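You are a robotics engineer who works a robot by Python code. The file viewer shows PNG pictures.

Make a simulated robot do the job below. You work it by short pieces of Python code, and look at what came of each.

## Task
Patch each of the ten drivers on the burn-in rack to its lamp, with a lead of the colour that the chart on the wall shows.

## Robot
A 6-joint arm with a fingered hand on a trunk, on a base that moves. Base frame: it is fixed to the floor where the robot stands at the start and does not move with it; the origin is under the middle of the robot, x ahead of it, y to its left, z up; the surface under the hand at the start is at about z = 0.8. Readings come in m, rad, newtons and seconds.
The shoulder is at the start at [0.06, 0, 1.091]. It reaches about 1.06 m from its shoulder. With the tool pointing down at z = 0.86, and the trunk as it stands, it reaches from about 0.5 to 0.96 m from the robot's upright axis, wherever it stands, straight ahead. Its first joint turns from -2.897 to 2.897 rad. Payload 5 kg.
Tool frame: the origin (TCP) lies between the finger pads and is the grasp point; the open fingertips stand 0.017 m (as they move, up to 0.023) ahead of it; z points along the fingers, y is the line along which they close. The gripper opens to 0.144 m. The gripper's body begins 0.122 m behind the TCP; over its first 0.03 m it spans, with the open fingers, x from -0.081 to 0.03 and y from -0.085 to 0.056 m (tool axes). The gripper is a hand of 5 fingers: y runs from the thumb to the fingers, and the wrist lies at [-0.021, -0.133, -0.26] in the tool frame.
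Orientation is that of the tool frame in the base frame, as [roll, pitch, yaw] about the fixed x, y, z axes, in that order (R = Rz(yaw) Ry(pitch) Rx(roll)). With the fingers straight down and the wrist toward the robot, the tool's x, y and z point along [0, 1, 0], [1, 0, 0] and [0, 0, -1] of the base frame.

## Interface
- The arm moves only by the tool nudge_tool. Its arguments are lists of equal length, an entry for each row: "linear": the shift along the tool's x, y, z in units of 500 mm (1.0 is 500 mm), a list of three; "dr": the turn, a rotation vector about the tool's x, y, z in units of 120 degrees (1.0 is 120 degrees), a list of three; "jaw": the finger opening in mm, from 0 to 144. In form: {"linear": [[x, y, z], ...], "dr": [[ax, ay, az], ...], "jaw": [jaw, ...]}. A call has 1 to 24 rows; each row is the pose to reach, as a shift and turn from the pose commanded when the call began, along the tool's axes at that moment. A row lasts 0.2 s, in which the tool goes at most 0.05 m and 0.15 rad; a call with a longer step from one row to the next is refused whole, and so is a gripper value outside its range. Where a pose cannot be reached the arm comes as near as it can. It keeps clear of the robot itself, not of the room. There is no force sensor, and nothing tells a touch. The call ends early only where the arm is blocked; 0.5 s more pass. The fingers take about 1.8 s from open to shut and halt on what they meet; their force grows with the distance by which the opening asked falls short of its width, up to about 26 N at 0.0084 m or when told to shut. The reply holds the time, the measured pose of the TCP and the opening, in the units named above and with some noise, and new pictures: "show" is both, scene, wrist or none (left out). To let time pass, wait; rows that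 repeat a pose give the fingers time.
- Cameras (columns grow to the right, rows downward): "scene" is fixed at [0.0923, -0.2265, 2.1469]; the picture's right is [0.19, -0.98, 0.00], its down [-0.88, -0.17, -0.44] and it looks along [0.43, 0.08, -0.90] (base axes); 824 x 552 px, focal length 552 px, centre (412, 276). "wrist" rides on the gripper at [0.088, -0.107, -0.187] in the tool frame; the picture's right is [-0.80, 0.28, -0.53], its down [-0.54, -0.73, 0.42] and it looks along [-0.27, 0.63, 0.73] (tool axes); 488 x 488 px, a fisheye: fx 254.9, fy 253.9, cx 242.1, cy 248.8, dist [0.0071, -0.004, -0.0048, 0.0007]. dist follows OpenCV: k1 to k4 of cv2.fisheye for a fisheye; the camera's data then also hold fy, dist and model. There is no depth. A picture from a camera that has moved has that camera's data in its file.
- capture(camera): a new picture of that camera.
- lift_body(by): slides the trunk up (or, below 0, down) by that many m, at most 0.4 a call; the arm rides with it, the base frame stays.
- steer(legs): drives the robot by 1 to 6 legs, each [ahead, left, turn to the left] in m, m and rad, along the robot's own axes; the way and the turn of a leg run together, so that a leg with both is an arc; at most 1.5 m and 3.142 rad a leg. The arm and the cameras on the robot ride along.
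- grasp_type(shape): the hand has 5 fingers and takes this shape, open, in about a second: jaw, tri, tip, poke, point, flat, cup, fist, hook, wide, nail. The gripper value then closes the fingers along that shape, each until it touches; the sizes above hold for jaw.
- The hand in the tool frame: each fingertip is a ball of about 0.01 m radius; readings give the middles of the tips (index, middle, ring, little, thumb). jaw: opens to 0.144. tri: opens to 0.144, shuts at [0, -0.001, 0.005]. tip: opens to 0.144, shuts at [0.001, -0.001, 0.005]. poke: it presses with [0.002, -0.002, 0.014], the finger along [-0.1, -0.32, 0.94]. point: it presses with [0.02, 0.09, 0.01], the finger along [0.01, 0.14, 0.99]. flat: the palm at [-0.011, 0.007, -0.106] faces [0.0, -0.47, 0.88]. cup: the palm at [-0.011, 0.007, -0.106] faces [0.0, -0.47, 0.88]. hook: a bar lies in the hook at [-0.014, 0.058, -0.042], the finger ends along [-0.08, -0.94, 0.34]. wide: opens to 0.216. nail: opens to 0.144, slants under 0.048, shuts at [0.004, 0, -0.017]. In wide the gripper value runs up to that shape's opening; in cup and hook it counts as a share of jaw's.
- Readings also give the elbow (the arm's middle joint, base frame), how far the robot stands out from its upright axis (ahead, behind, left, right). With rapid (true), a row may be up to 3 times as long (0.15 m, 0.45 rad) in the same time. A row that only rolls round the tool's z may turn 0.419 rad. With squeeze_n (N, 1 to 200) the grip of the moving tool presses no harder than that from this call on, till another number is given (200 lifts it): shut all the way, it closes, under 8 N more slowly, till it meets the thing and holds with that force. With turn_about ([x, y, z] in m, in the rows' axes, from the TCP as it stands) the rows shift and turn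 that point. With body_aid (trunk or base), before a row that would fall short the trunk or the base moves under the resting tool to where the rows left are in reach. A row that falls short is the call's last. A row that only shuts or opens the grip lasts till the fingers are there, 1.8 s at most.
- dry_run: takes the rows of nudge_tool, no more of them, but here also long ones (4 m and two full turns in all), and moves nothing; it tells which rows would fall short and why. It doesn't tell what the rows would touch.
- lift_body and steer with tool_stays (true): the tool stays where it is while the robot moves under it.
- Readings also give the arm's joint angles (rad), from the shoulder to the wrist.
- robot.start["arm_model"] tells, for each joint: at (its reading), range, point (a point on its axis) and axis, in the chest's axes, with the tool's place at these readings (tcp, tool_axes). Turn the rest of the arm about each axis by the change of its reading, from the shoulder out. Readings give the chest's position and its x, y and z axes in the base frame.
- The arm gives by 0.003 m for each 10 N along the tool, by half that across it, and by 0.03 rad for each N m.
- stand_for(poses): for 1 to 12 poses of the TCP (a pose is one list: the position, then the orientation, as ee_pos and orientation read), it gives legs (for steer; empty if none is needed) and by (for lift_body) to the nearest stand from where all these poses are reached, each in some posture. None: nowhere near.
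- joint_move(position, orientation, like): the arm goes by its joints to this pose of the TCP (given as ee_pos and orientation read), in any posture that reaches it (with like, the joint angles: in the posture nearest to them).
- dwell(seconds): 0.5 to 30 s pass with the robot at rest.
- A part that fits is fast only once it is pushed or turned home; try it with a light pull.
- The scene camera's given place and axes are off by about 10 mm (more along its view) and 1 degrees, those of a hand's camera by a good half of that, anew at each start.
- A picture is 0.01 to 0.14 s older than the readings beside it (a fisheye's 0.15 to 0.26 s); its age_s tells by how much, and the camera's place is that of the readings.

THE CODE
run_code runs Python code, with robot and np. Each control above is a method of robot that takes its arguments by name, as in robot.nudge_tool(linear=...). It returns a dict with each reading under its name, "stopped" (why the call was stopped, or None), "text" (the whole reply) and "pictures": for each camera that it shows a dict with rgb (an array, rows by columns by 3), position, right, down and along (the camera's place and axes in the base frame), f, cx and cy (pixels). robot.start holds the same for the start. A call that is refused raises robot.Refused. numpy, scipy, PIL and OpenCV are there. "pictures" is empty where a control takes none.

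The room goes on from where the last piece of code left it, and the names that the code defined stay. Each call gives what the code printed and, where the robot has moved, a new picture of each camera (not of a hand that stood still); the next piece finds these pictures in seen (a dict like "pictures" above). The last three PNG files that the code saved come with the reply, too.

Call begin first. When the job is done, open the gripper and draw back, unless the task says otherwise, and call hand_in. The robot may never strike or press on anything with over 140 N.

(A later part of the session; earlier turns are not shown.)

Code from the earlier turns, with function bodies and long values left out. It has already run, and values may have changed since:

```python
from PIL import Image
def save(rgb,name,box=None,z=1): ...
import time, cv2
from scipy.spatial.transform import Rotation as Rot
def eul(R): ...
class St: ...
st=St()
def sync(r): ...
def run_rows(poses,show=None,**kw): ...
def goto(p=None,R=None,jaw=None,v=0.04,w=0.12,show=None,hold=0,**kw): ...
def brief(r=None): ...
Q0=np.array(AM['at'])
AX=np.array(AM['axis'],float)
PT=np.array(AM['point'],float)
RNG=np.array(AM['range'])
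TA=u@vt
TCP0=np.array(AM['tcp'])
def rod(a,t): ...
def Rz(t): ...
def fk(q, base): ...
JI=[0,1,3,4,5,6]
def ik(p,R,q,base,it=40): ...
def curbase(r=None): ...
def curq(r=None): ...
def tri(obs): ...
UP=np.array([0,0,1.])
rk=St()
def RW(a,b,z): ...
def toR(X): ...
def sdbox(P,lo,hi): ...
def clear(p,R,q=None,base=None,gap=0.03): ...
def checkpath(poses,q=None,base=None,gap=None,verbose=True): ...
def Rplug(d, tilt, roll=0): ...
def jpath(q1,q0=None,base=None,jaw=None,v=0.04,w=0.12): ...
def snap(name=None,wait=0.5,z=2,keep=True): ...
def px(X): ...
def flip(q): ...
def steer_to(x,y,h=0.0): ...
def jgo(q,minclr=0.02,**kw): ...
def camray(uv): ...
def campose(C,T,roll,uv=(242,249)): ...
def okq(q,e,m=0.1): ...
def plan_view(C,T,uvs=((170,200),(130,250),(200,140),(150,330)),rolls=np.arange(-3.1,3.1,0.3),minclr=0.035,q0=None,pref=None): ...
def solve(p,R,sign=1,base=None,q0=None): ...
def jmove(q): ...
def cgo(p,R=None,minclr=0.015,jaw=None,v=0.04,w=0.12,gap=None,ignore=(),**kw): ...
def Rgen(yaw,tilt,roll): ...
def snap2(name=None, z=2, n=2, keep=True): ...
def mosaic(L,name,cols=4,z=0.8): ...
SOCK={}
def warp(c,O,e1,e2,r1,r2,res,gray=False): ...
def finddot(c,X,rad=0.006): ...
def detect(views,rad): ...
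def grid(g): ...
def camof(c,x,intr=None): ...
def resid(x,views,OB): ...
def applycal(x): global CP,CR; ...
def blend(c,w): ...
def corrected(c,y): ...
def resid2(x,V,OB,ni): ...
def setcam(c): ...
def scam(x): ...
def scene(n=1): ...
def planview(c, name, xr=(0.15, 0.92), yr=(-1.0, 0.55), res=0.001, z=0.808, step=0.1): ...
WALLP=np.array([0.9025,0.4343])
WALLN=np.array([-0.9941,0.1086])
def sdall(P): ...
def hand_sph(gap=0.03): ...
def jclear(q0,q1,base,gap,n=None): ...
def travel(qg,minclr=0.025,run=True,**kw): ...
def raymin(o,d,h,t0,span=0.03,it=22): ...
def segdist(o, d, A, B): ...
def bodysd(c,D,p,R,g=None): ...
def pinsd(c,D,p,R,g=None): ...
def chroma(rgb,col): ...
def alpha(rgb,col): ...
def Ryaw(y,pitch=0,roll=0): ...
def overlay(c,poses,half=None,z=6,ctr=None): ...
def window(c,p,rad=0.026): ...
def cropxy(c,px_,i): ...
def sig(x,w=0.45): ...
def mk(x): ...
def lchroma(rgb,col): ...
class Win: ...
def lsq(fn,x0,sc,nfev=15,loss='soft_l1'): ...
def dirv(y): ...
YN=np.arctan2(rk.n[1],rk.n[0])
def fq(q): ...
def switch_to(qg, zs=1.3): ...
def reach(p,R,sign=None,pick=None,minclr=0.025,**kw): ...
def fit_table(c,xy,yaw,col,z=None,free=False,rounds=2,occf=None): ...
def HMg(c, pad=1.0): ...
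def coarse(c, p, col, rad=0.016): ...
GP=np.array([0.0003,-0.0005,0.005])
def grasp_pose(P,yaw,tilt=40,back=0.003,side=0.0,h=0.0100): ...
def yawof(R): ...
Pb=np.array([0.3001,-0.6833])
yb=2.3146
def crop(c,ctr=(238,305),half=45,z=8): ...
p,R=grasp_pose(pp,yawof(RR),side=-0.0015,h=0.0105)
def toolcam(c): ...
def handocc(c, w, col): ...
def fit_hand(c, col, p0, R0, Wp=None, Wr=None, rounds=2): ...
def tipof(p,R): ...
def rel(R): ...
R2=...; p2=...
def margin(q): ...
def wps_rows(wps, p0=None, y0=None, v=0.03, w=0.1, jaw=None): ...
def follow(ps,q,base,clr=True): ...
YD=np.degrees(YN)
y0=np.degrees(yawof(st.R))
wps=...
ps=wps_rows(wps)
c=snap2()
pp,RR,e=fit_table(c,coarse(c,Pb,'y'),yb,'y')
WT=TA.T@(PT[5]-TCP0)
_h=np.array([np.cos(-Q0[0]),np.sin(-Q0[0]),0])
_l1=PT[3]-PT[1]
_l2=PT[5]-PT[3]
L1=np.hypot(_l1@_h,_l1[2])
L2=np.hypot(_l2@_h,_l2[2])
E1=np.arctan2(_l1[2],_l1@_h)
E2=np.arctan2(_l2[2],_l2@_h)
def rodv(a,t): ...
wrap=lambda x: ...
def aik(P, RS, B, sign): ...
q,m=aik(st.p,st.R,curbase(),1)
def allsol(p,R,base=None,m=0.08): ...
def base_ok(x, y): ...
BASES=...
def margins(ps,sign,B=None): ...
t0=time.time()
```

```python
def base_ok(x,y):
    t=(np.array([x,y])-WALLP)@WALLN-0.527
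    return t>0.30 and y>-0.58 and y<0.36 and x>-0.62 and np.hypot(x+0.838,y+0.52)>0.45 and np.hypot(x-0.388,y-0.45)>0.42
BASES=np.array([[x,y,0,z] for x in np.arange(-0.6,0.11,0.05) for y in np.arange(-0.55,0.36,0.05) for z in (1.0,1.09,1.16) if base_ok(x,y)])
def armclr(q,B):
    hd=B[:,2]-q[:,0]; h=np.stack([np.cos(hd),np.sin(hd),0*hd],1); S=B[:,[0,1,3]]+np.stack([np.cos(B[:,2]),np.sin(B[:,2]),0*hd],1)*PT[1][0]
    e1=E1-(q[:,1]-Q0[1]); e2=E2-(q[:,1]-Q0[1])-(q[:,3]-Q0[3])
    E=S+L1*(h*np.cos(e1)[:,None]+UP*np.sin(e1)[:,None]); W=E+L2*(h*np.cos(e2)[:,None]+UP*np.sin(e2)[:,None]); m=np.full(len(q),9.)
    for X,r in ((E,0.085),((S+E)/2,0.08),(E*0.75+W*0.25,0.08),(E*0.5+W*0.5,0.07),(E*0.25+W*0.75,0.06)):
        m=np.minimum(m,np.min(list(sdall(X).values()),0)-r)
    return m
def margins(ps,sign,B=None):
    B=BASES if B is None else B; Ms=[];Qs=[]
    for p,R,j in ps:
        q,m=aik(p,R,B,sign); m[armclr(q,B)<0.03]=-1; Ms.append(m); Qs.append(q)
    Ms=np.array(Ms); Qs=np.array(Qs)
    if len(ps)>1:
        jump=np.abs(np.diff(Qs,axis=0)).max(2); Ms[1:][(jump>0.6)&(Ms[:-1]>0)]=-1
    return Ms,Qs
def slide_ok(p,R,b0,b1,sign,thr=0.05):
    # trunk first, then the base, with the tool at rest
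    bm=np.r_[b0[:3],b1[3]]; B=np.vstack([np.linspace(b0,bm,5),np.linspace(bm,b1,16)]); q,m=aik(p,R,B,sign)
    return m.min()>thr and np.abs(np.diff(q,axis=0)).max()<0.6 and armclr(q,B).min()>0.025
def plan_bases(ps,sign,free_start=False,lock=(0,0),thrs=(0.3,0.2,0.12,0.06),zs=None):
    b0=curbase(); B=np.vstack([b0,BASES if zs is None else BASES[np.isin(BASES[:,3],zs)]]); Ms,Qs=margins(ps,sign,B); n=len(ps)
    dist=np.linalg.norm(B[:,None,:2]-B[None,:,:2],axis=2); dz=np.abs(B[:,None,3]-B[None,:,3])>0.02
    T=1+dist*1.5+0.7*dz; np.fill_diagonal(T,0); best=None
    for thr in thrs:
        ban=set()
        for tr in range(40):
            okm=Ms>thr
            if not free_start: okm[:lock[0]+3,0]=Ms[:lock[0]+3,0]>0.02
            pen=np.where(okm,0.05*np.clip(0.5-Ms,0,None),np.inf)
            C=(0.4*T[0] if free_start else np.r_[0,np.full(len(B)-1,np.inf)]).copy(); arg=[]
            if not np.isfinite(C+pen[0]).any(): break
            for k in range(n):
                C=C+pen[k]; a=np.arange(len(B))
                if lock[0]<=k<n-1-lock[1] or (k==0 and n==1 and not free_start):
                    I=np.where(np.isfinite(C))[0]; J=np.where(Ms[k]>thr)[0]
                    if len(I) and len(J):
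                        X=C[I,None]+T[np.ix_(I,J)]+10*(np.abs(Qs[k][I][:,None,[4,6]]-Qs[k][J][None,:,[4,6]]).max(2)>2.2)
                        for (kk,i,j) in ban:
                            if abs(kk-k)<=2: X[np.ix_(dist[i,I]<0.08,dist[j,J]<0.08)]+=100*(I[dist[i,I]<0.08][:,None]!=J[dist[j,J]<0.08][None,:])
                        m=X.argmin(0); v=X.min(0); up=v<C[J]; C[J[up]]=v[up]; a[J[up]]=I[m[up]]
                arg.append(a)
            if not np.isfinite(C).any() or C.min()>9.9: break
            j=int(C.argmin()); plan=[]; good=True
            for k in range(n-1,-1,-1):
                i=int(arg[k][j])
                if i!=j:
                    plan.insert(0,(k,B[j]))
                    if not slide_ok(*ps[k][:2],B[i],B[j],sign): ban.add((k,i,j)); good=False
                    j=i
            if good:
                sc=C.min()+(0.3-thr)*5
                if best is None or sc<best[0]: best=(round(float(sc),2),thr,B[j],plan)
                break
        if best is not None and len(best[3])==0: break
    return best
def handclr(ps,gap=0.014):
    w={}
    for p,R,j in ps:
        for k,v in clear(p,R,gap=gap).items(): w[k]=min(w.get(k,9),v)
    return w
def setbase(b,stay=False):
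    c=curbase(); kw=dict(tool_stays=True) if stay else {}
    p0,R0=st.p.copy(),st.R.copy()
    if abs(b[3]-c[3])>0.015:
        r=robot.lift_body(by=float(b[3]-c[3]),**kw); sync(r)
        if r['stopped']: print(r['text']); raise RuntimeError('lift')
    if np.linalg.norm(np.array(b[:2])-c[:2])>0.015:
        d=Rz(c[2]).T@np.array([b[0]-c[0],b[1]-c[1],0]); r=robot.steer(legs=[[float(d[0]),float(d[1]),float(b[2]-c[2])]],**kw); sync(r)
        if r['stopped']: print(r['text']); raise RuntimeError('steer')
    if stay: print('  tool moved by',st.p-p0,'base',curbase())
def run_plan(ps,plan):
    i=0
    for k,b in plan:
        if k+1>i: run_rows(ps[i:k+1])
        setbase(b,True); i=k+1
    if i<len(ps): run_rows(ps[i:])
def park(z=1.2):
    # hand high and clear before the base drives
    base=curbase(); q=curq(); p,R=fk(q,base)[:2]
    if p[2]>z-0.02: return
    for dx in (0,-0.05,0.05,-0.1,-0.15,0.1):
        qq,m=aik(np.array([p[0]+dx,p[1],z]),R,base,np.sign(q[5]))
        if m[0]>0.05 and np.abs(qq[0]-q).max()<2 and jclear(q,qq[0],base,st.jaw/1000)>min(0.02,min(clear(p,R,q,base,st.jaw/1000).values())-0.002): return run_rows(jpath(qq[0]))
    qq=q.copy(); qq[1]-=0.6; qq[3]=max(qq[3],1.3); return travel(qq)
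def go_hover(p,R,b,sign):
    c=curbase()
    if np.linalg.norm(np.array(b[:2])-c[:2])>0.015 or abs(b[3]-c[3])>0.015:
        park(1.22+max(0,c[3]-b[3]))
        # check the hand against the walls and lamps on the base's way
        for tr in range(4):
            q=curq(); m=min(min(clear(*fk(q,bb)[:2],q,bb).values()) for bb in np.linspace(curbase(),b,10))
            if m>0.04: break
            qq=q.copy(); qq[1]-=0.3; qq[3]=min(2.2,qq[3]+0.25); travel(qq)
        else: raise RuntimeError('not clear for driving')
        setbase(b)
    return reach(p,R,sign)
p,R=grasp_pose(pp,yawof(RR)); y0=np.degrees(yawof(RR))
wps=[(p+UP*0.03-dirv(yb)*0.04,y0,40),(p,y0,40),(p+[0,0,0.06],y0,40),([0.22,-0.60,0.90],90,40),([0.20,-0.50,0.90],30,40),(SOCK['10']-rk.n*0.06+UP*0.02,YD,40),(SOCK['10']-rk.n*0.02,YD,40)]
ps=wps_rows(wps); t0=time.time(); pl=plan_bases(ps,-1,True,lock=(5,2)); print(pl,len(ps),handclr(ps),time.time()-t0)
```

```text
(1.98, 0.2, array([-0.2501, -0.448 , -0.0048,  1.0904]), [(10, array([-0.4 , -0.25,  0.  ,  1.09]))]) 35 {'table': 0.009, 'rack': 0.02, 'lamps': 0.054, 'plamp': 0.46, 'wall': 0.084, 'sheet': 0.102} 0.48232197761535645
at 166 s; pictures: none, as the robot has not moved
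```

```python
hd=St()
def hover_pose(P,yaw,tilt=40):
    p,R=grasp_pose(P,yaw,tilt); return p+UP*0.03-dirv(yaw)*(0.04 if tilt>20 else 0.025),R
def look_plug(P,yaw,col,name='a.png',rad=0.016):
    c=snap2(); pp,RR,e=fit_table(c,coarse(c,P,col,rad),yaw,col); print('plug',pp,'yaw %.1f'%np.degrees(yawof(RR)),'fit %.2f'%e,'moved',(pp[:2]-np.array(P)[:2]).round(4))
    hd.ims=[overlay(c,[(pp,RR)],half=50,z=6)]
    if name: Image.fromarray(hd.ims[0]).save(name)
    return pp,yawof(RR),e
def pick(pp,yaw,col,tilt=40,opening=24,side=0.0,back=0.003,h=0.0098,lift=0.02,name='a.png'):
    p,R=grasp_pose(pp,yaw,tilt,back,side,h); hd.col=col; hd.tilt=tilt; hd.pg=p.copy()
    goto(p+UP*0.02,R,jaw=opening,v=0.02,hold=1); goto(p+UP*0.004,v=0.008); goto(p,v=0.003,hold=1); e0=st.err.copy()
    r=goto(jaw=0,hold=1); cA=snap2(n=1)
    p0=cA['Ree'].T@(pp-cA['ee']); R0=cA['Ree'].T@Ryaw(yaw); upt=cA['Ree'].T@UP; p0[1]=cA['tips'][[0,4],1].mean()
    ph,Rh,e=fit_hand(cA,col,p0,R0,np.array([R0[:,0]/0.003,R0[:,1]/0.002,upt/0.0003]),np.array([1/0.04,1/0.02,1/0.08]))
    goto(p+UP*0.005,v=0.003); goto(p+UP*lift,v=0.008,hold=1); c=snap2()
    hd.p,hd.R,e2=fit_hand(c,col,ph,Rh,np.eye(3)/0.0005,np.array([1/0.04,1/0.03,1/0.08]))
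    RTt=Rplug([1,0,0],tilt).T; rl=lambda R:np.degrees(Rot.from_matrix(RTt.T@R).as_rotvec()).round(1)
    print('zerr',e0,'gap',cA['gap'],c['gap'],'tips',c['tips'][[0,4]].round(4).tolist()); print('closed',ph,rl(Rh),'%.2f'%e,'lifted',hd.p,rl(hd.R),'%.2f'%e2,'tip',tipof(hd.p,hd.R))
    hd.ims=hd.ims[:1]+[overlay(toolcam(cA),[(ph,Rh)],half=30,z=10),overlay(toolcam(c),[(hd.p,hd.R)],half=30,z=10)]
    if name: mosaic(hd.ims,name,cols=3,z=0.75)
goto(jaw=26)
go_hover(*hover_pose(pp,yb),pl[2],-1); brief()
pp,yw,e=look_plug(pp,yb,'y'); assert e<1.2
pick(pp,yw,'y',opening=24,side=0.0)
```

```text
Traceback (most recent call last):
  File "code39", line 101, in go_hover
    return reach(p,R,sign)
  File "code32", line 20, in reach
    if q[5]*q0[5]<0: switch_to(q)
                     ~~~~~~~~~^^^
  File "code32", line 14, in switch_to
    qa=high(curq()); qb=high(np.array(qg)); travel(qa); jmove(qb)
                                                        ~~~~~^^^^
  File "code15", line 4, in jmove
    r=robot.joint_move(position=[float(x) for x in p],orientation=[float(x) for x in eul(R)],like=[float(x) for x in q])
Refused: it found no way there; nothing moved
at 170 s; pictures: scene, wrist
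```

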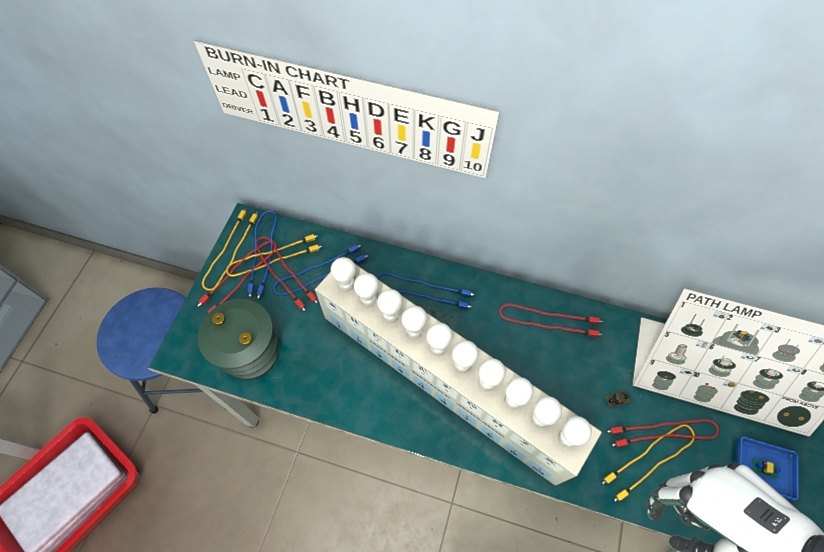

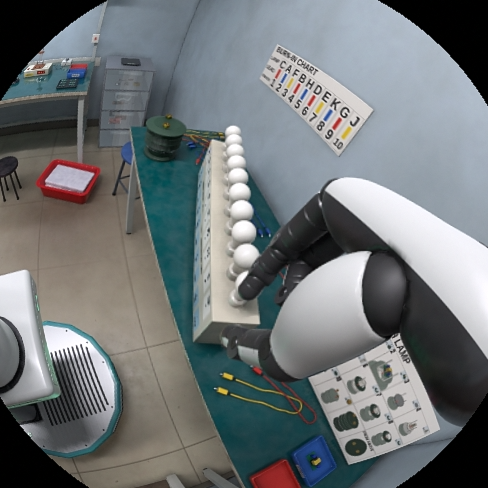

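```python
def switch_to(qg):
    base=curbase(); q0=curq(); sg=np.sign(q0[5])
    for q2,q4 in ((-0.2,1.7),(-0.5,1.9),(-0.8,2.1)):
        qa=np.array([np.clip(qg[0],-0.6,0.6),q2,0,q4,(q0[4]+qg[4])/2,0.3*sg,(q0[6]+qg[6])/2]); qb=qa.copy(); qb[5]*=-1
        if jclear(qa,qb,base,0.04)>0.12: break
    else: raise RuntimeError('no room to switch')
    travel(qa); qb=curq(); qb[5]*=-1; jmove(qb); assert curq()[5]*sg<0
go_hover(*hover_pose(pp,yb),pl[2],-1); brief()
pp,yw,e=look_plug(pp,yb,'y'); assert e<1.2
pick(pp,yw,'y',opening=24,side=0.0)
```

```text
t 182.0 pos [ 0.3298 -0.7185  0.8463] ori [3.137, -0.698, 2.317] gap 0.0274 q [0.731, 1.239, 0.0, 0.761, -1.679, -2.152, 2.545] chest [-0.2509, -0.4486, 1.0907]
plug [ 0.297  -0.687   0.8086] yaw 132.8 fit 0.52 moved [ 0.0001 -0.0019]
zerr [ 0.0007 -0.0004  0.0021] gap 0.0067 0.0076 tips [[0.0008, 0.013, 0.006], [0.0016, -0.0148, 0.0034]]
closed [ 0.0004 -0.0017  0.011 ] [-1.9  0.4  0.2] 1.43 lifted [ 0.0001 -0.0018  0.0112] [-4.8  0.3  0.4] 1.14 tip [ 0.0149 -0.0019  0.0237]
at 191 s; pictures: scene, wrist, a.png
```

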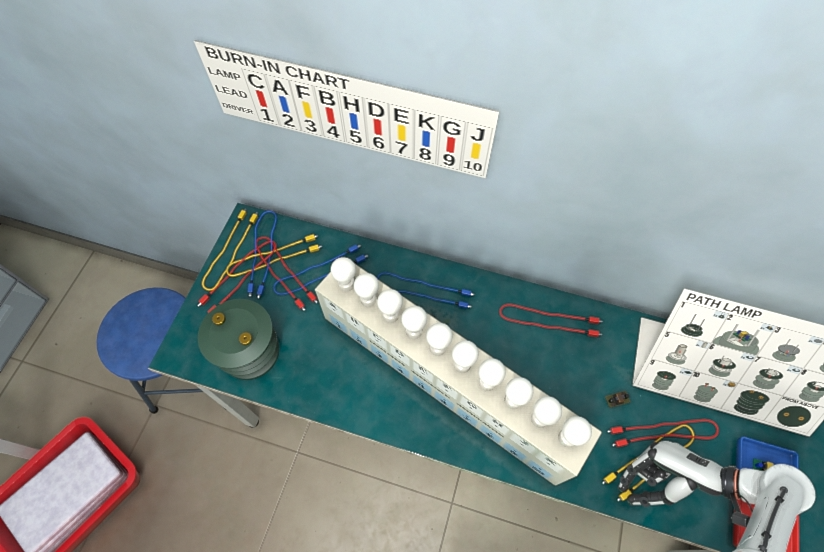

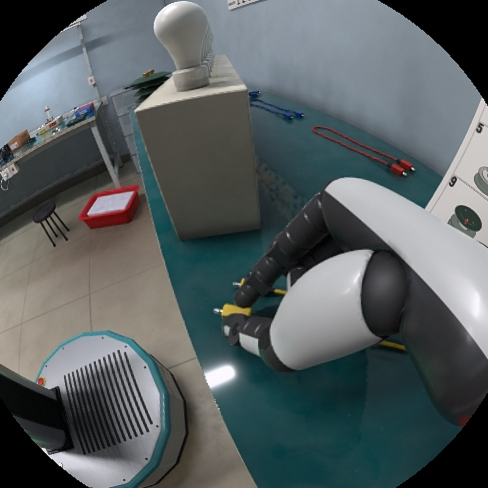

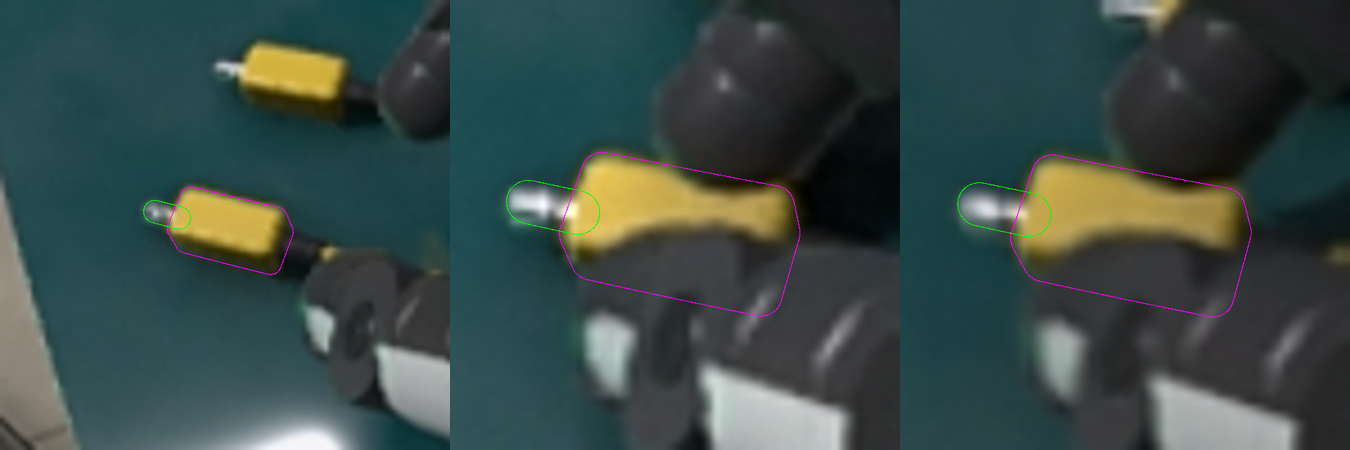

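```python
def here(): 
    return (st.p.copy(),float(np.degrees(np.arctan2(-st.R[0,1]*-1,-st.R[1,1]))),hd.tilt)
def curyaw():
    y=st.R[:,1]; return float(np.degrees(np.arctan2(y[0],-y[1])))
def pre_socket(k,dist=0.03,roll=0):
    R=Rplug(rk.n,hd.tilt,roll); return SOCK[k]-rk.n*dist-R@tipof(hd.p,hd.R),R
y0=curyaw(); print(y0)
pe,_=pre_socket('10',0.03)
wps=[(st.p,y0,40),(st.p+[0,0,0.05],y0,40),([0.24,-0.60,0.90],90,40),([0.21,-0.51,0.90],30,40),(pe+UP*0.03-rk.n*0.01,YD,40),(pe,YD,40)]
ps=wps_rows(wps,v=0.02,w=0.08); pl=plan_bases(ps+[(pe+rk.n*0.04,ps[-1][1],0)],-1,lock=(2,3)); print(pl,len(ps),handclr(ps))
k=pl[3][0][0]; run_rows(ps[:k+1]); c=snap2(n=1); save(c['rgb'],'a.png',None,1.5); brief()
```

```text
132.78472175948983
(1.98, 0.2, array([-0.251 , -0.4485, -0.0048,  1.0908]), [(11, array([-0.4 , -0.3 ,  0.  ,  1.09]))]) 42 {'table': 0.045, 'rack': 0.053, 'lamps': 0.087, 'plamp': 0.465, 'wall': 0.095, 'sheet': 0.116}
t 195.4 pos [ 0.2463 -0.609   0.8986] ori [-3.14, -0.7, 1.641] gap 0.0 q [0.834, 0.473, 0.0, 2.019, -1.682, -1.281, 2.058] chest [-0.2509, -0.449, 1.09]
at 195 s; pictures: scene, wrist, a.png
```

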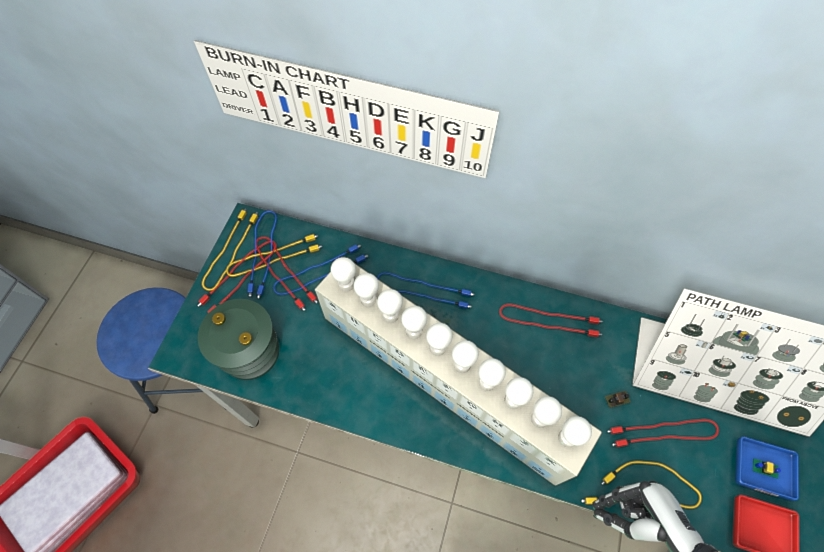

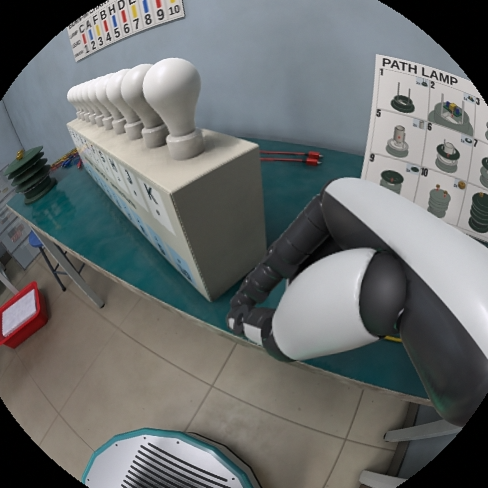

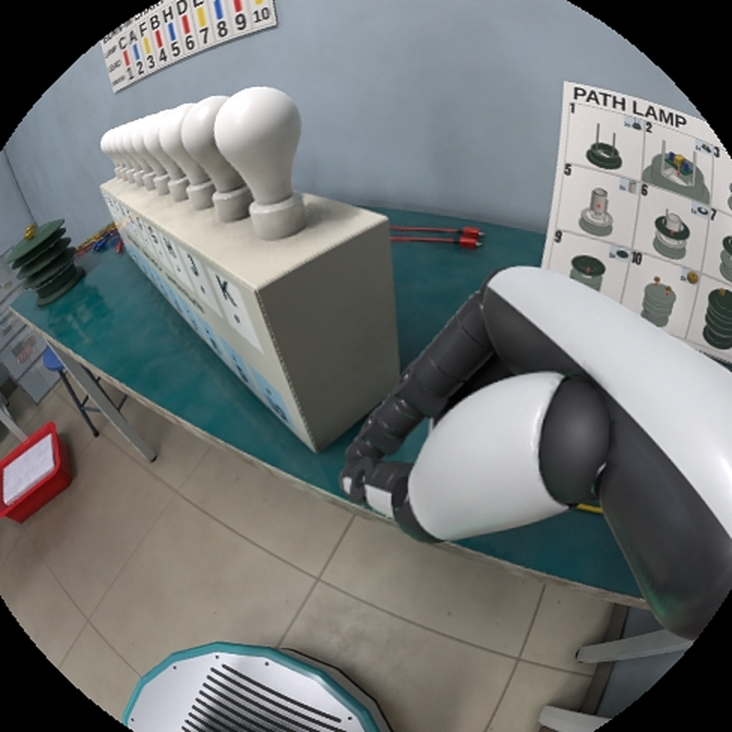

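```python
cgo(st.p+[0,-0.03,0.03],jaw=26); c=snap2('b.png')
S=scene(2); planview(S,'a.png',(0.15,0.55),(-1.0,-0.45),0.0005,step=0.05)
```

```text
at 197 s; pictures: scene, wrist, b.png, a.png
```

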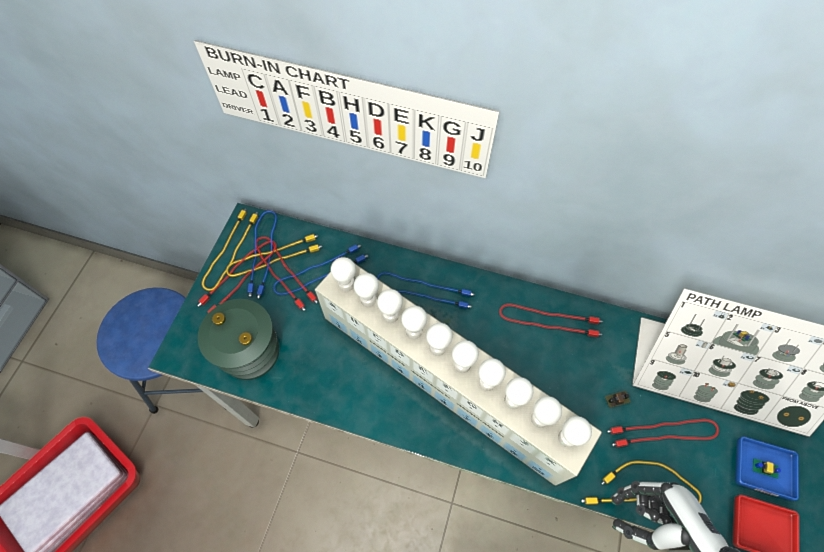

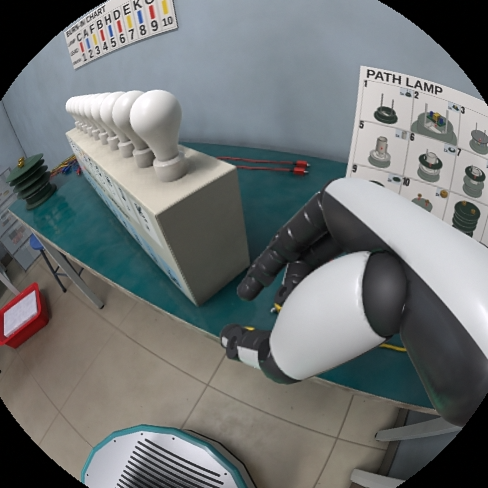

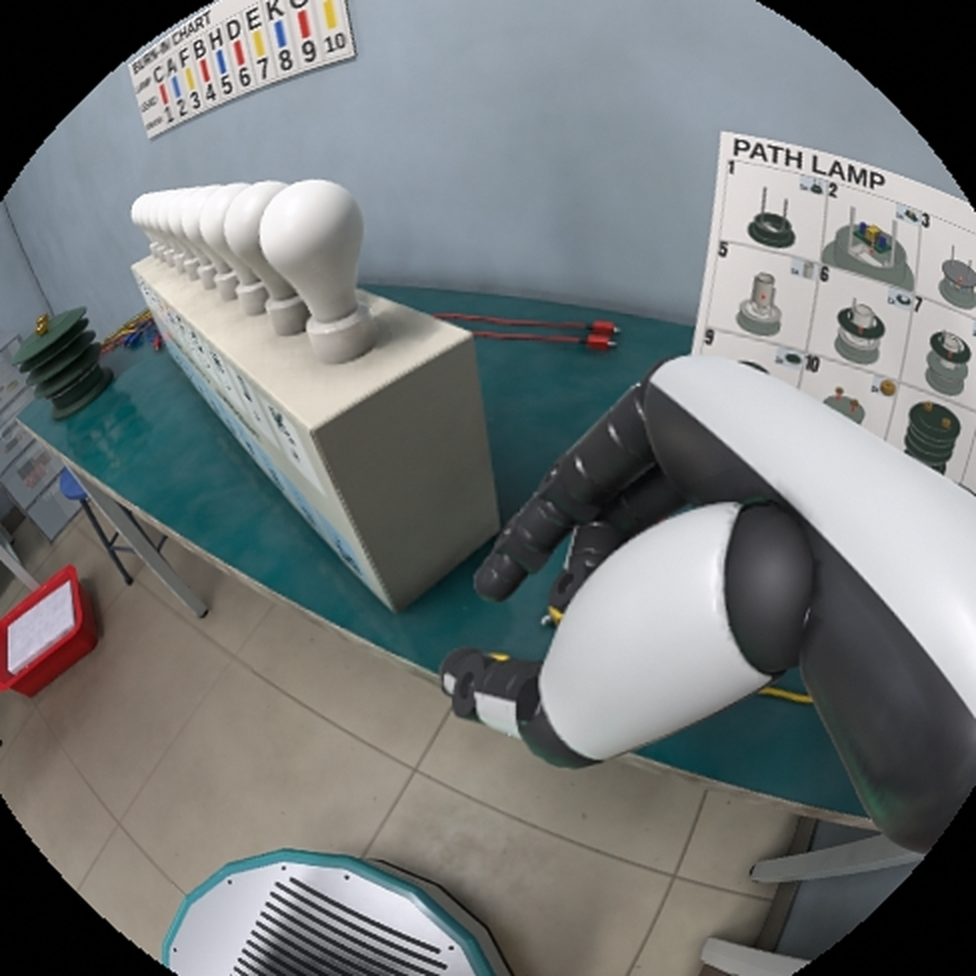

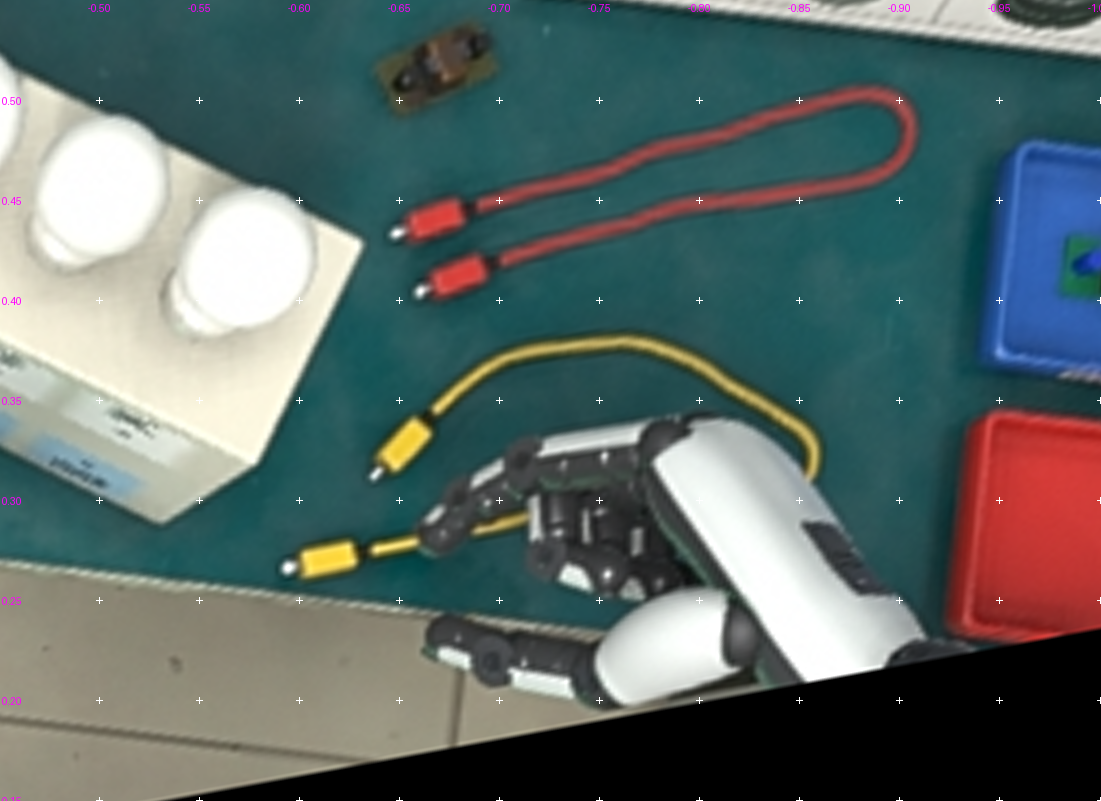

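```python
GPS={'tip':np.array([0.0003,-0.0005,0.005]),'nail':np.array([0.0033,-0.0005,-0.017])}
def shape(sh,jaw=26):
    global GP
    r=robot.grasp_type(shape=sh); st.last=r; st.jaw=144; st.shape=sh; GP=GPS.get(sh,GP); goto(jaw=jaw,hold=1)
cgo(st.p+[0,-0.03,0.06]); shape('nail',26)
Pa=np.array([0.327,-0.659]); ya=2.287
p,R=hover_pose(Pa,ya,0); print(allsol(p,R))
reach(p+UP*0.02,R,-1); goto(p); pp,yw,e=look_plug(Pa,ya,'y',None)
p,R=grasp_pose(pp,yw,0,back=0.0,h=0.011)
goto(p+UP*0.02,R,jaw=24,v=0.02,hold=1); IM=[]
for dz in (0.006,0.003,0.0015,0,-0.0015):
    r=goto(p+UP*dz,v=0.005,hold=1); print(dz,st.err,r['finger_gap'],r['fingertips'][0],r['fingertips'][4])
    if st.err[2]>0.0018 and dz<0.004: break
c0=snap2(n=1); IM.append(crop(c0,(250,325),half=40,z=6))
r=goto(jaw=0,hold=1,squeeze_n=5); print(st.err,r['finger_gap'],r['fingertips'][0],r['fingertips'][4])
c1=snap2(n=1); IM.append(crop(c1,(250,325),half=40,z=6))
r=goto(p+UP*0.016,v=0.008,hold=1); print(st.err,r['finger_gap'],r['fingertips'][0],r['fingertips'][4])
c2=snap2(n=1); IM.append(crop(c2,(250,325),half=40,z=6)); mosaic(IM,'a.png',cols=3,z=1)
```

```text
[array([ 0.6341,  0.6525,  0.    ,  1.7028,  0.6247,  0.9999, -2.2514]), array([ 0.6338,  0.6524,  0.    ,  1.7031, -1.9835, -0.9995,  1.4235])]
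plug [ 0.3285 -0.6537  0.8086] yaw 137.6 fit 0.57 moved [0.0015 0.0053]
0.006 [ 0.      0.0001 -0.0007] 0.0248 [0.003, 0.0224, -0.0144] [0.0036, -0.0228, -0.018]
0.003 [ 0.0003  0.0009 -0.0002] 0.0248 [0.003, 0.0224, -0.0144] [0.0036, -0.0228, -0.018]
0.0015 [-0.0005 -0.0005  0.0003] 0.0248 [0.003, 0.0224, -0.0144] [0.0036, -0.0228, -0.018]
0 [-0.0002 -0.0012  0.0008] 0.0248 [0.003, 0.0224, -0.0144] [0.0036, -0.0228, -0.018]
-0.0015 [ 0.0009 -0.     -0.0003] 0.0248 [0.0031, 0.023, -0.0162] [0.0036, -0.0228, -0.018]
[ 0.0006 -0.0005 -0.0006] 0.0086 [0.0054, 0.0129, -0.0157] [0.0032, -0.0165, -0.0179]
[-0.0003  0.0002 -0.0001] 0.0085 [0.0054, 0.0129, -0.0157] [0.0032, -0.0165, -0.0179]
at 215 s; pictures: scene, wrist, a.png
```

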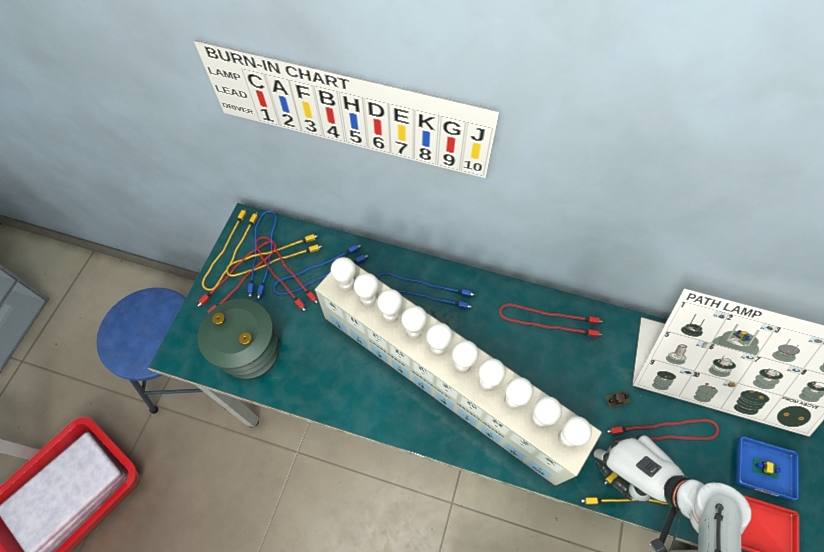

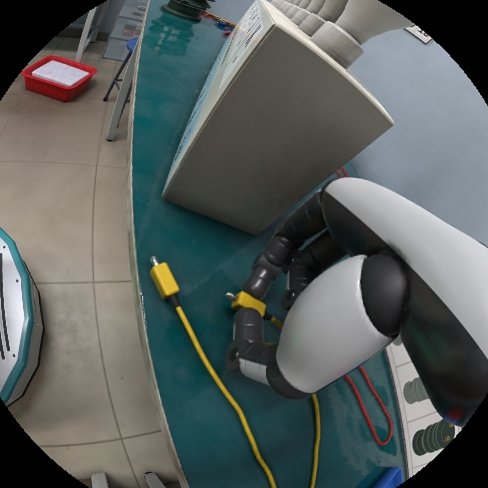

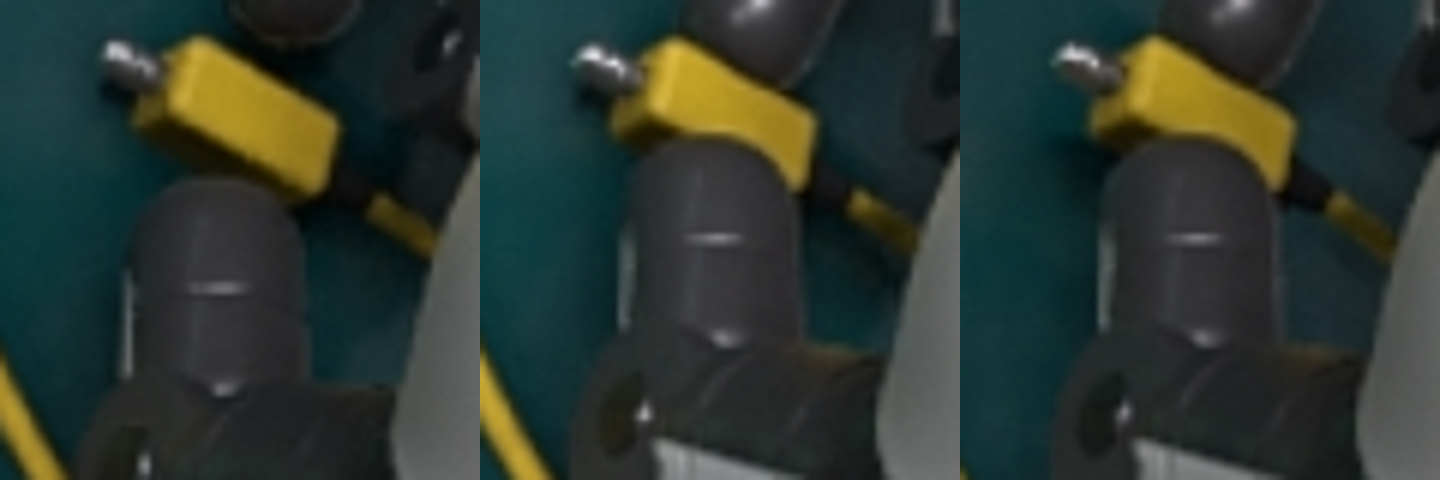

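```python
def creep(forces,ctr=(250,318),secs=6,wig=True):
    IM=[]; p0=st.p.copy()
    for F in forces:
        r=goto(jaw=0,hold=2,squeeze_n=F)
        if wig:
            d=st.R[:,1]; ps=[]
            for k in range(3): ps+=[(p0+UP*0.015,st.R,0),(p0+d*0.01,st.R,0),(p0,st.R,0)]
            run_rows(ps)
        robot.dwell(seconds=secs); c=snap2(n=1,keep=False); T=c['tips']
        print(F,'gap',c['gap'],T[0],T[4],'dist %.4f'%np.linalg.norm(T[0]-T[4])); IM.append(crop(c,ctr,half=32,z=6))
        if c['gap']<0.002: break
    return IM
IM=creep([5,10,16,200]); mosaic(IM,'a.png',cols=4,z=1)
```

```text
5 gap 0.0085 [ 0.0054  0.0129 -0.0157] [ 0.0032 -0.0165 -0.0179] dist 0.0296
10 gap 0.0069 [ 0.0054  0.0129 -0.0157] [ 0.0032 -0.016  -0.0178] dist 0.0291
16 gap 0.0064 [ 0.0054  0.0129 -0.0157] [ 0.0032 -0.016  -0.0178] dist 0.0291
200 gap 0.0059 [ 0.0052  0.0121 -0.0164] [ 0.0039 -0.0156 -0.0185] dist 0.0278
at 253 s; pictures: scene, wrist, a.png
```

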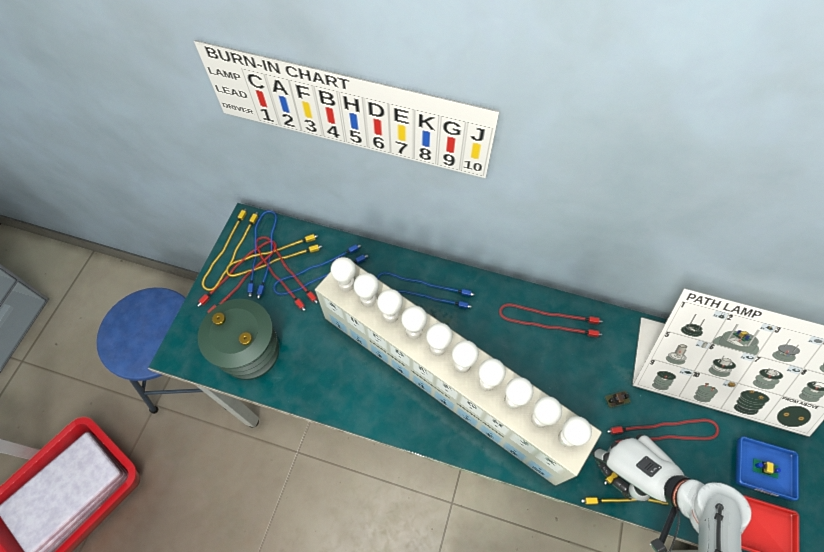

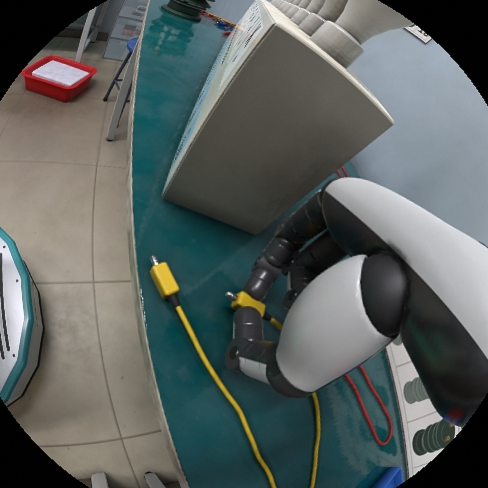

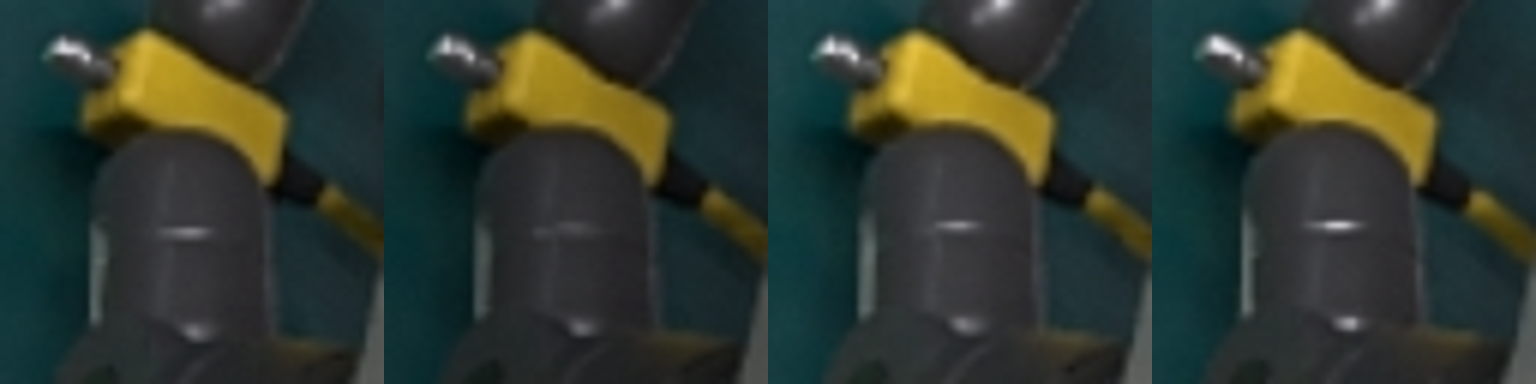

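```python
c=snap2(n=2); R0=Rplug([1,0,0],0).T; p0=c2['Ree'].T@(pp-c1['ee']); p0[1]=c['tips'][[0,4],1].mean()
ph,Rh,e=fit_hand(c1,'y',p0,R0,np.array([R0[:,0]/0.003,R0[:,1]/0.002,R0[:,2]/0.001]),np.array([1/0.1,1/0.05,1/0.2])); print('prior',p0,'fit',ph,np.degrees(Rot.from_matrix(R0.T@Rh).as_rotvec()),e)
def put(z=None,opening=24,up=0.03):
    p=st.p.copy(); p[2]=(hd.pg[2] if z is None else z)+0.001
    goto(p+UP*0.008,v=0.02); goto(p,v=0.004,hold=1); goto(jaw=opening,hold=1); goto(p+UP*up,v=0.01)
put(z=p[2]-0.0015)
def pick2(pp,yaw,col,tilt,sh_h=0.0105,opening=24,side=0.0,back=0.003,F=5,roll=0,dzs=(0.003,0.001,-0.0005,-0.002)):
    p,R=grasp_pose(pp,yaw,tilt,back,side,sh_h); hd.col=col; hd.tilt=tilt
    goto(p+UP*0.02,R,jaw=opening,v=0.02,hold=1); goto(p+UP*0.006,v=0.008)
    for dz in dzs:
        r=goto(p+UP*dz,v=0.005,hold=1); print(dz,st.err,r['finger_gap'],r['fingertips'])
    hd.pg=st.p.copy(); r=goto(jaw=0,hold=1,squeeze_n=F); cA=snap2(n=1); print('closed',st.err,r['finger_gap'],r['fingertips'][0],r['fingertips'][4])
    goto(p+UP*0.016,v=0.006,hold=1); return cA
p,R=hover_pose(pp,yw,28); cgo(p,R,minclr=0.005); pp,yw,e=look_plug(pp,yw,'y',None)
cA=pick2(pp,yw,'y',28)
IM=[crop(cA,(250,318),half=32,z=6)]+creep([5,12,200]); mosaic(IM,'a.png',cols=4,z=1)
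```

```text
prior [ 0.0037 -0.0017 -0.0139] fit [ 0.0042 -0.0025 -0.0135] [ 2.3948  2.0298 -0.3965] 1.1417535337620397
plug [ 0.3284 -0.6539  0.8086] yaw 133.5 fit 0.53 moved [-0.0002 -0.0002]
0.003 [-0.0002  0.0001 -0.0004] 0.0242 [[0.0032, 0.0234, -0.0162], [-0.0121, -0.0059, -0.0667], [-0.0351, -0.0099, -0.0788], [-0.0512, -0.0124, -0.0884], [0.0032, -0.0234, -0.0176]]
0.001 [-0.     -0.0007  0.0004] 0.0242 [[0.0032, 0.0234, -0.0162], [-0.0121, -0.0059, -0.0667], [-0.0351, -0.0099, -0.0788], [-0.0512, -0.0124, -0.0884], [0.0032, -0.0234, -0.0176]]
-0.0005 [-0.0013  0.0003  0.0006] 0.0242 [[0.0032, 0.0234, -0.0162], [-0.0121, -0.0059, -0.0667], [-0.0356, -0.0107, -0.0777], [-0.0512, -0.0124, -0.0884], [0.0032, -0.0234, -0.0176]]
-0.002 [-0.     -0.0001  0.0006] 0.0245 [[0.0038, 0.0219, -0.0152], [-0.0121, -0.0059, -0.0667], [-0.0356, -0.0107, -0.0777], [-0.0512, -0.0124, -0.0884], [0.0032, -0.0234, -0.0176]]
closed [ 0.0001 -0.0003  0.0004] 0.0104 [0.0052, 0.0139, -0.0146] [0.0047, -0.0173, -0.0178]
5 gap 0.0097 [ 0.0039  0.0143 -0.0167] [ 0.0026 -0.0174 -0.018 ] dist 0.0318
12 gap 0.0082 [ 0.005   0.0128 -0.0159] [ 0.0038 -0.0155 -0.0183] dist 0.0284
200 gap 0.0069 [ 0.005   0.0128 -0.0159] [ 0.0053 -0.0163 -0.0182] dist 0.0292
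at 296 s; pictures: scene, wrist, a.png
```

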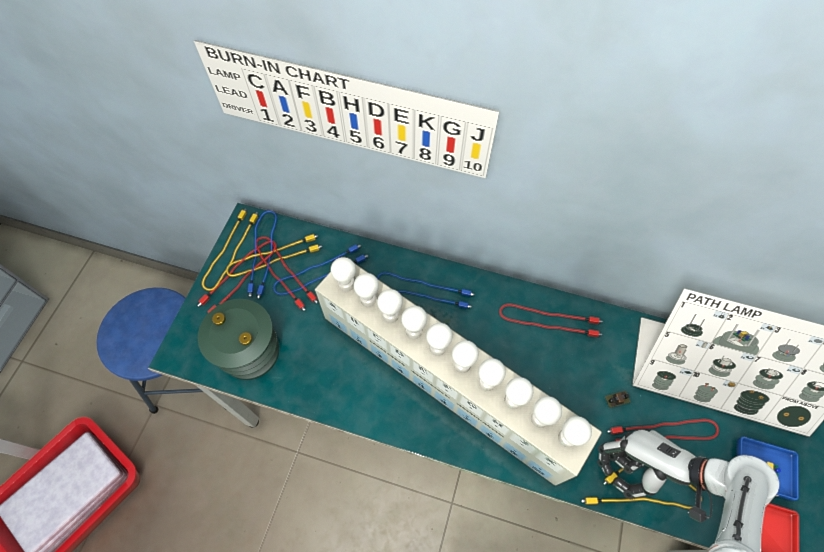

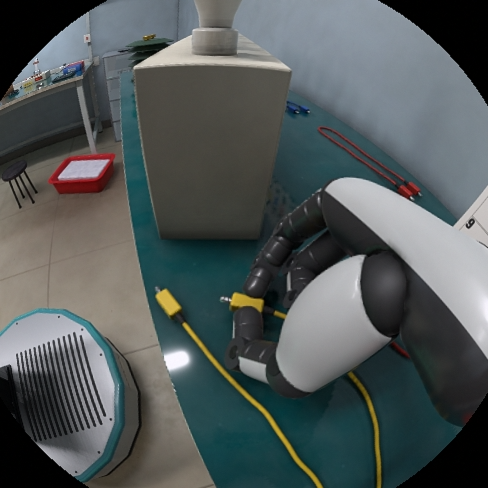

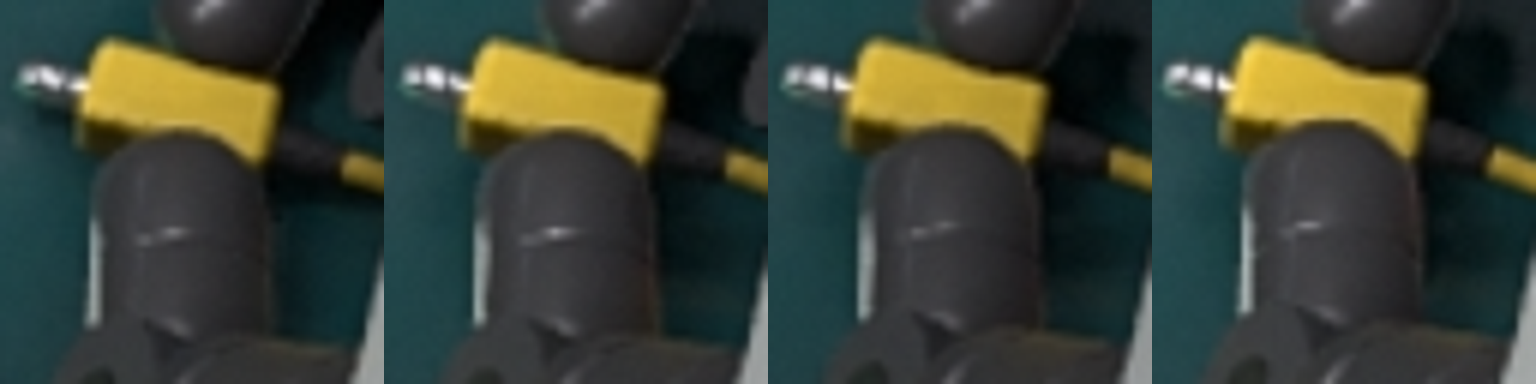

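```python
def inhand0(cA,pp,yaw,col):
    p0=cA['Ree'].T@(pp-cA['ee']); R0=cA['Ree'].T@Ryaw(yaw); upt=cA['Ree'].T@UP; p0[1]=cA['tips'][[0,4],1].mean()
    ph,Rh,e=fit_hand(cA,col,p0,R0,np.array([R0[:,0]/0.003,R0[:,1]/0.002,upt/0.0003]),np.array([1/0.04,1/0.02,1/0.1]))
    m=cA['tips'][[0,4]].mean(0); print('in hand',ph,np.degrees(Rot.from_matrix(R0.T@Rh).as_rotvec()).round(1),'fit %.2f'%e,'balls in plug axes',Rh.T@(cA['tips'][0]-ph),Rh.T@(cA['tips'][4]-ph))
    return ph,Rh
inhand0(cA,pp,yw,'y')
put()
p,R=hover_pose(pp,yw,36); cgo(p,R,minclr=0.0); pp,yw,e=look_plug(pp,yw,'y',None)
cA=pick2(pp,yw,'y',36); inhand0(cA,pp,yw,'y')
IM=[crop(cA,(250,318),half=32,z=6)]+creep([8,200],secs=8); mosaic(IM,'a.png',cols=3,z=1)
```

```text
in hand [ 0.0053 -0.0025 -0.0136] [1.3 1.  2.7] fit 0.85 balls in plug axes [-0.0035 -0.0166  0.0024] [-0.0019  0.015   0.0031]
plug [ 0.3275 -0.6541  0.8086] yaw 132.1 fit 0.49 moved [-0.0008 -0.0002]
0.003 [ 0.0014  0.0002 -0.0013] 0.0251 [[0.0031, 0.0223, -0.0154], [-0.0128, -0.0049, -0.0672], [-0.0346, -0.0097, -0.0789], [-0.0511, -0.0123, -0.0879], [0.0036, -0.0238, -0.0173]]
0.001 [ 0.001  -0.0002  0.0009] 0.0251 [[0.0031, 0.0223, -0.0154], [-0.0128, -0.0049, -0.0672], [-0.0346, -0.0097, -0.0789], [-0.0511, -0.0123, -0.0879], [0.0036, -0.0238, -0.0173]]
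-0.0005 [ 0.      0.0009 -0.0004] 0.0251 [[0.0031, 0.0223, -0.0154], [-0.0128, -0.0049, -0.0672], [-0.0346, -0.0097, -0.0789], [-0.0511, -0.0123, -0.0879], [0.0036, -0.0238, -0.0173]]
-0.002 [-0.0002 -0.0014  0.0005] 0.0251 [[0.0031, 0.0223, -0.0154], [-0.0128, -0.0049, -0.0672], [-0.0349, -0.0099, -0.0779], [-0.0517, -0.0102, -0.0877], [0.0039, -0.024, -0.0181]]
closed [ 0.0002 -0.001   0.0002] 0.0097 [0.0051, 0.0146, -0.0165] [0.0029, -0.0172, -0.019]
in hand [ 0.0063 -0.0027 -0.0119] [-0.5  0.8  1.1] fit 0.86 balls in plug axes [-0.004  -0.0166  0.0021] [-0.0067  0.0146  0.0038]
8 gap 0.0088 [ 0.0046  0.0139 -0.0159] [ 0.0029 -0.0164 -0.018 ] dist 0.0304
200 gap 0.0073 [ 0.0047  0.0128 -0.0161] [ 0.0041 -0.0166 -0.0185] dist 0.0295
at 334 s; pictures: scene, wrist, a.png
```

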